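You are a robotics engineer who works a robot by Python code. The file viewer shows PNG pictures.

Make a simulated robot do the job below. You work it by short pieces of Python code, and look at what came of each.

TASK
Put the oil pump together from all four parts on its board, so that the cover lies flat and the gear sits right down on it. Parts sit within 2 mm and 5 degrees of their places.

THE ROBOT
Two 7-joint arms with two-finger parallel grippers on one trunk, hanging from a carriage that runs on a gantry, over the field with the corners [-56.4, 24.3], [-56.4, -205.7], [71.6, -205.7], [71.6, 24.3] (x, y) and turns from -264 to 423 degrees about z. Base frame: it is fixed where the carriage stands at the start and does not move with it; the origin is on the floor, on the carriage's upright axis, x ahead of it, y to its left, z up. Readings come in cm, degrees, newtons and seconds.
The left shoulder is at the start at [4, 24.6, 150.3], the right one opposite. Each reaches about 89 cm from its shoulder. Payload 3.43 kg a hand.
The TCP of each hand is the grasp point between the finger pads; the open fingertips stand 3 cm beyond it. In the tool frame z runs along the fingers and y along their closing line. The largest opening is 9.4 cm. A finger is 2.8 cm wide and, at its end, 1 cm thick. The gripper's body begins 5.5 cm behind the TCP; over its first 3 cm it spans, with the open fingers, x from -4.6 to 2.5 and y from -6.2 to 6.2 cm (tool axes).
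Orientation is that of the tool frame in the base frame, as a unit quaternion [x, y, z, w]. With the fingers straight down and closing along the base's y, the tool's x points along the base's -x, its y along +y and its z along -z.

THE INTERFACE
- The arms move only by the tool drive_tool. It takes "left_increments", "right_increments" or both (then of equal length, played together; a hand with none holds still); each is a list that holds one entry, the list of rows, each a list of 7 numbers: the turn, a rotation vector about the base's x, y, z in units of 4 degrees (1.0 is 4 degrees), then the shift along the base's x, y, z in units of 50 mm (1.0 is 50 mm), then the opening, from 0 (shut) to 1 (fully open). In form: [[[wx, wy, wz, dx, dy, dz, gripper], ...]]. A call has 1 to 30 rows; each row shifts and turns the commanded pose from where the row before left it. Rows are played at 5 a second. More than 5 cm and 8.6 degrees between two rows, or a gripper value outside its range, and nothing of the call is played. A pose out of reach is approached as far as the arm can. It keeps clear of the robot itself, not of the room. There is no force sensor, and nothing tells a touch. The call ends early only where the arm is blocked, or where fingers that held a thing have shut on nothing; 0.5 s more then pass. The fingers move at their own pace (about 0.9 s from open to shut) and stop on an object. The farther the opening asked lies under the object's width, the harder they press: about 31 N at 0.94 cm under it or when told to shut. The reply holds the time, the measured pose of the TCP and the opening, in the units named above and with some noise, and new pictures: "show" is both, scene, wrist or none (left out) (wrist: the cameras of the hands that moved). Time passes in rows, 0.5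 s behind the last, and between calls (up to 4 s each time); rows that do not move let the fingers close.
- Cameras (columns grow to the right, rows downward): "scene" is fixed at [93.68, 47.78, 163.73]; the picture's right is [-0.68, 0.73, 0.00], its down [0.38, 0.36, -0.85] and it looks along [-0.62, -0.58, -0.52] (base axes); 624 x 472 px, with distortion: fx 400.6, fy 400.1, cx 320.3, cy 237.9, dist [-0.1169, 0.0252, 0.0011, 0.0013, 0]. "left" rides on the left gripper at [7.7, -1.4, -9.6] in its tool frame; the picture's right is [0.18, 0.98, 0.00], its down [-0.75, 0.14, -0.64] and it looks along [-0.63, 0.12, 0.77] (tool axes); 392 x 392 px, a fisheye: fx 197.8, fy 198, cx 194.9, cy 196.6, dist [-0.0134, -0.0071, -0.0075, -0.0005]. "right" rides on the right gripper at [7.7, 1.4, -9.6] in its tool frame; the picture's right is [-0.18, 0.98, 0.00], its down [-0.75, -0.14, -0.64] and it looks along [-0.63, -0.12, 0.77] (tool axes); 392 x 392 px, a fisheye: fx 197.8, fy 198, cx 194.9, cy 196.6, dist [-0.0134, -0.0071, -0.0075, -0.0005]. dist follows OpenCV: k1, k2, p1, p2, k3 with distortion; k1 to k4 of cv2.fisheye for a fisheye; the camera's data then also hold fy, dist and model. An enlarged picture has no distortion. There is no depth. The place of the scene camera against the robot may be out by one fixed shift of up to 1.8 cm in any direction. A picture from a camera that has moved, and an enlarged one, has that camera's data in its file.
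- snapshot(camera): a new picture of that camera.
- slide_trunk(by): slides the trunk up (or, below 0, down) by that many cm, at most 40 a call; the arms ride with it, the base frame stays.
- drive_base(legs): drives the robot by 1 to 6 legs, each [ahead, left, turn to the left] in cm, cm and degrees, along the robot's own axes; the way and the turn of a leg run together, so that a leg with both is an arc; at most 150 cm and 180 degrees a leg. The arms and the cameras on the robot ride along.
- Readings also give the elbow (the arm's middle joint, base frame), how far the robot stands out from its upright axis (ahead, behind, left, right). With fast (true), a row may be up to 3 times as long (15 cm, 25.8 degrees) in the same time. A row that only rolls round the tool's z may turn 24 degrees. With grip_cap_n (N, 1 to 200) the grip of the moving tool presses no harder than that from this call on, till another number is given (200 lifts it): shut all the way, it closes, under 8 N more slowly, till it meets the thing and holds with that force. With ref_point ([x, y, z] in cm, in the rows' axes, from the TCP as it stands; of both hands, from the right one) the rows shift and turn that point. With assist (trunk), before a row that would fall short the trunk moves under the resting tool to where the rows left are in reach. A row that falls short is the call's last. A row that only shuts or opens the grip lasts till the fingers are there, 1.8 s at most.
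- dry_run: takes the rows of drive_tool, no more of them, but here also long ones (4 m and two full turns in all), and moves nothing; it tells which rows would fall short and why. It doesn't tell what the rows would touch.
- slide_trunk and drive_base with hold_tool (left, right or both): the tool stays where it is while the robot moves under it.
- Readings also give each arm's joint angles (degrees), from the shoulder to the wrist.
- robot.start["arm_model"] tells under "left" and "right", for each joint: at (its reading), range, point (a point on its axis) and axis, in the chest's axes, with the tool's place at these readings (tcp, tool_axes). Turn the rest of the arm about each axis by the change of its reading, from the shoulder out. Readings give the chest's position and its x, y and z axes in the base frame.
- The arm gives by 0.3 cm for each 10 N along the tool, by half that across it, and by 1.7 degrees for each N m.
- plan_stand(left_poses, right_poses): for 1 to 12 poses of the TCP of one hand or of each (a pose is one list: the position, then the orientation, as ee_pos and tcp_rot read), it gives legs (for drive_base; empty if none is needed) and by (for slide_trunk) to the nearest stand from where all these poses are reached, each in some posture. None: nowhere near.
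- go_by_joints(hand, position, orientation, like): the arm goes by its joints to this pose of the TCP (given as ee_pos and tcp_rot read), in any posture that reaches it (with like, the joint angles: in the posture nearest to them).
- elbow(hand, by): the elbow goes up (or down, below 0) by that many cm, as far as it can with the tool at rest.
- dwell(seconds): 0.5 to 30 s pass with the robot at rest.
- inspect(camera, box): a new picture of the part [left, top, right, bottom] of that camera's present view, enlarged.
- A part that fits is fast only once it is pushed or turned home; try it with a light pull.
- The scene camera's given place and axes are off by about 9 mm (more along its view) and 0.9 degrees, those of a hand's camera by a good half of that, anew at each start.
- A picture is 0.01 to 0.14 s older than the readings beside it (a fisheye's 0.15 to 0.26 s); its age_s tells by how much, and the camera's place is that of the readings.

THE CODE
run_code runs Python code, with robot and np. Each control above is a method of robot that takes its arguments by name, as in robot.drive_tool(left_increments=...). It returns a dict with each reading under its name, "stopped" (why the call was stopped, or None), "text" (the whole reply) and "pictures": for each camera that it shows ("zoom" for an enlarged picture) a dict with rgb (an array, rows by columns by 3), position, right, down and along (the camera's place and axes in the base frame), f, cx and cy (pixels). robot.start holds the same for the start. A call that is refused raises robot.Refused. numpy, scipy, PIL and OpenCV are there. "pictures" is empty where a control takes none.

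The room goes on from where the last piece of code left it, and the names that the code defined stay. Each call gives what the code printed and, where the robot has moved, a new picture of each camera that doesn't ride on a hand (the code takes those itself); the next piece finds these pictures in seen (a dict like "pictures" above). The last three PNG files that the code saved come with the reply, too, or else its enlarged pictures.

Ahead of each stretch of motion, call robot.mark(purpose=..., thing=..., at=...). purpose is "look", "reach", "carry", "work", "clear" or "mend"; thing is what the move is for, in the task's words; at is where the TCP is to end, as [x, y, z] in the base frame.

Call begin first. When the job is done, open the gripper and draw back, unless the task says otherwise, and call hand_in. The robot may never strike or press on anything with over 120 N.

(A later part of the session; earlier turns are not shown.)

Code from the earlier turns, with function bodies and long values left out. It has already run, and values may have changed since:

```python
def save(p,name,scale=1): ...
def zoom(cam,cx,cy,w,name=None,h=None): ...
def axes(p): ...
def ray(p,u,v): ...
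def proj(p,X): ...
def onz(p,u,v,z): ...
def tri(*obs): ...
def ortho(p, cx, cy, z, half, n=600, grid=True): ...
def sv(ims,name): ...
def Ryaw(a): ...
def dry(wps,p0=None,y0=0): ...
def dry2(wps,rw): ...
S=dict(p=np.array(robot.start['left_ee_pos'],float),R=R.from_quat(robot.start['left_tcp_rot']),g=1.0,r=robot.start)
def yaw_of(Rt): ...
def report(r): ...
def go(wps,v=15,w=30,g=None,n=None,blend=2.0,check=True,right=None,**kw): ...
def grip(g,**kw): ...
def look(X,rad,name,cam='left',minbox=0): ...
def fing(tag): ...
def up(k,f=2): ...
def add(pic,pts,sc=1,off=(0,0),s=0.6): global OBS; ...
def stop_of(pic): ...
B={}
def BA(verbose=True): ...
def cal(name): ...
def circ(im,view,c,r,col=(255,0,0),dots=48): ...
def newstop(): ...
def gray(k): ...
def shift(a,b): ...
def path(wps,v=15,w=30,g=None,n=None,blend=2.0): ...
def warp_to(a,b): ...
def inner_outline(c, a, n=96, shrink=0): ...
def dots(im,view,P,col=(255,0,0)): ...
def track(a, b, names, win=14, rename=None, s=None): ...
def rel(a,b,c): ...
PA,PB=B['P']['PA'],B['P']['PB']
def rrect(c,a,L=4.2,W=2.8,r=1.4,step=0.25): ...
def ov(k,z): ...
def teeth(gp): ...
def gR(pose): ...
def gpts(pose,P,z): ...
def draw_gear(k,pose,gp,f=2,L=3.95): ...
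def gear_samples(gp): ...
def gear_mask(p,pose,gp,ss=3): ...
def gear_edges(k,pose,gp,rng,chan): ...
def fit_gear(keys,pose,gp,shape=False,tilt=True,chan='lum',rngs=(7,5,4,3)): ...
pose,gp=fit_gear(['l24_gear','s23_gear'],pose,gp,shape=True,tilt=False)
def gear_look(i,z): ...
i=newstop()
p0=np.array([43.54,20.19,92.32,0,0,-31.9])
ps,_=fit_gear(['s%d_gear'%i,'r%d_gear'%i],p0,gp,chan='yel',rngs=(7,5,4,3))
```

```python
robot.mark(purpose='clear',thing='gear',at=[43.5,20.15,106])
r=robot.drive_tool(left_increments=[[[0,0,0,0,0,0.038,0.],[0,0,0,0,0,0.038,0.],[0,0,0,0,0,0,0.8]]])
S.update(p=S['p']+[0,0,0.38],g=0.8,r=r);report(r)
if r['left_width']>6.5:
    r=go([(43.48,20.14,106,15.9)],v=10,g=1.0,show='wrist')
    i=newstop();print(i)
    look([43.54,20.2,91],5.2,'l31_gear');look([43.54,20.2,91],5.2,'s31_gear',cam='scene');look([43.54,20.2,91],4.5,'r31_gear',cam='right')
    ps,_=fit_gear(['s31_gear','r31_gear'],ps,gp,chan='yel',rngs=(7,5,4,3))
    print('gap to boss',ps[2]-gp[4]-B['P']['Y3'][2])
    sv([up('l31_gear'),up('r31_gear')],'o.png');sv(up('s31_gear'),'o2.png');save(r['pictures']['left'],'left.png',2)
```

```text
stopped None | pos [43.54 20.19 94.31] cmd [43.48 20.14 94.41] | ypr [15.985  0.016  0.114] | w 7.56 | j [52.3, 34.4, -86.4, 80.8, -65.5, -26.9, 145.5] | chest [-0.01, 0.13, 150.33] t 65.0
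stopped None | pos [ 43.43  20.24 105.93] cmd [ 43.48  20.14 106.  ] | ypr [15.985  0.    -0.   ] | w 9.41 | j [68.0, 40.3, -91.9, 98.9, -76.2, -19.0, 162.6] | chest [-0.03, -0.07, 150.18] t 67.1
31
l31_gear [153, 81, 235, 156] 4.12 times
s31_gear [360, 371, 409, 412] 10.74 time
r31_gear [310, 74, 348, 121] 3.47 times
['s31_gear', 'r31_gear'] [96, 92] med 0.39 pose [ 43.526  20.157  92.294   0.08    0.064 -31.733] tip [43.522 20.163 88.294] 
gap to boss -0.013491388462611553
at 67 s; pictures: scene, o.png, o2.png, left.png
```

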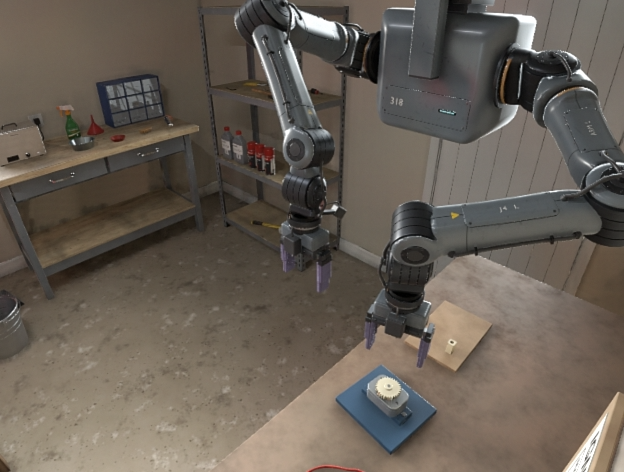

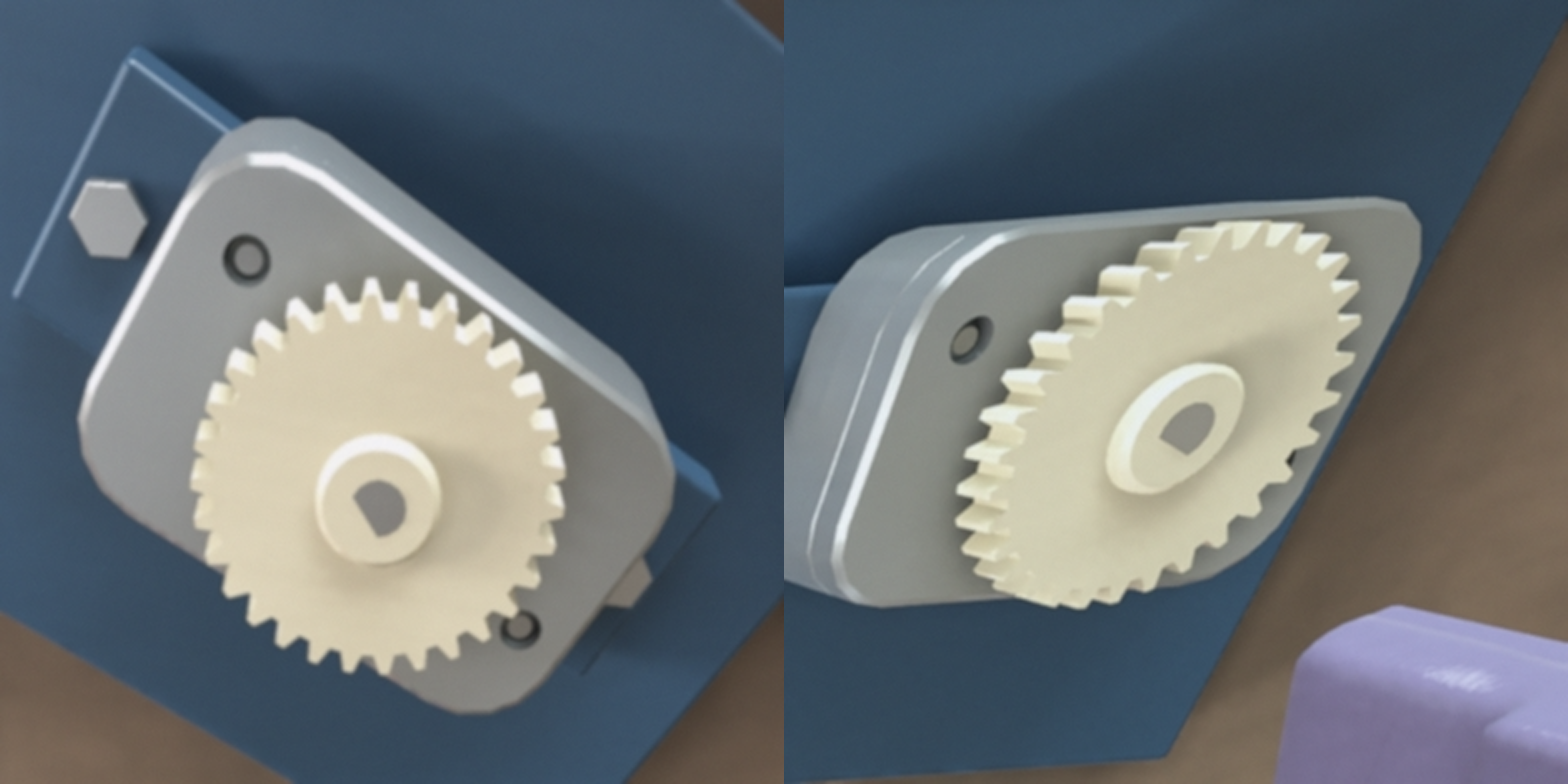

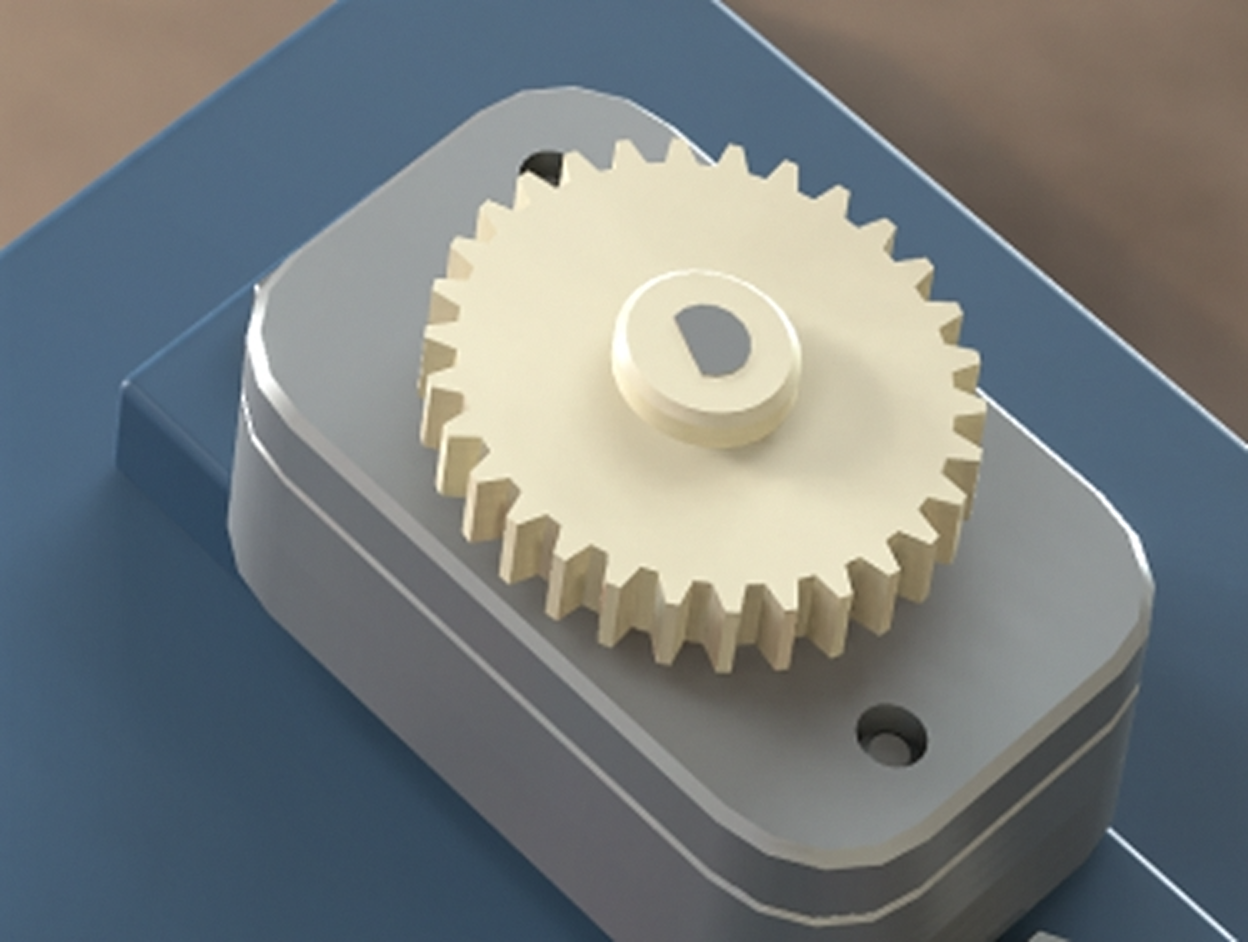

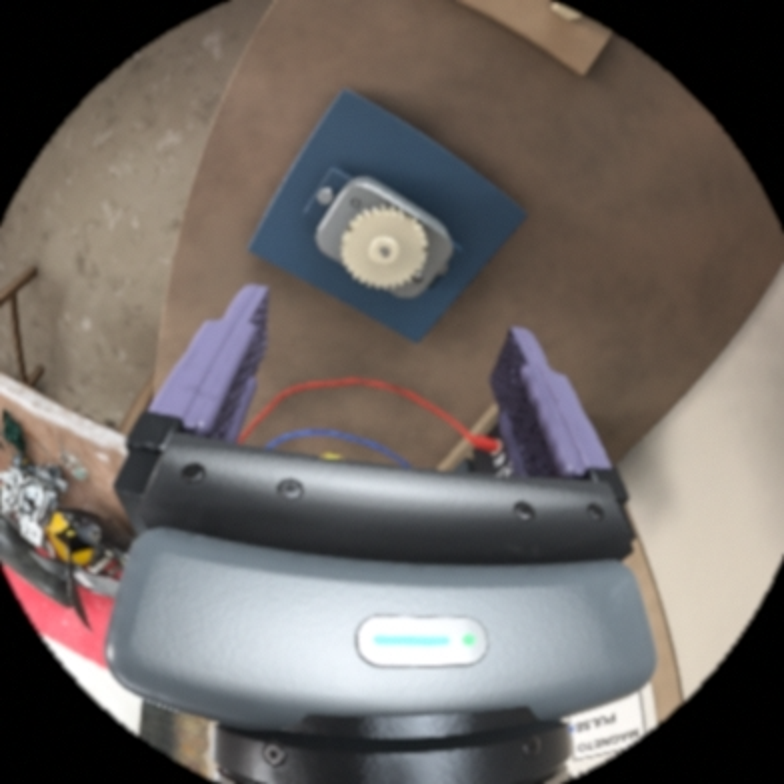

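Request:
hand_in()

```text
Handed in.
```

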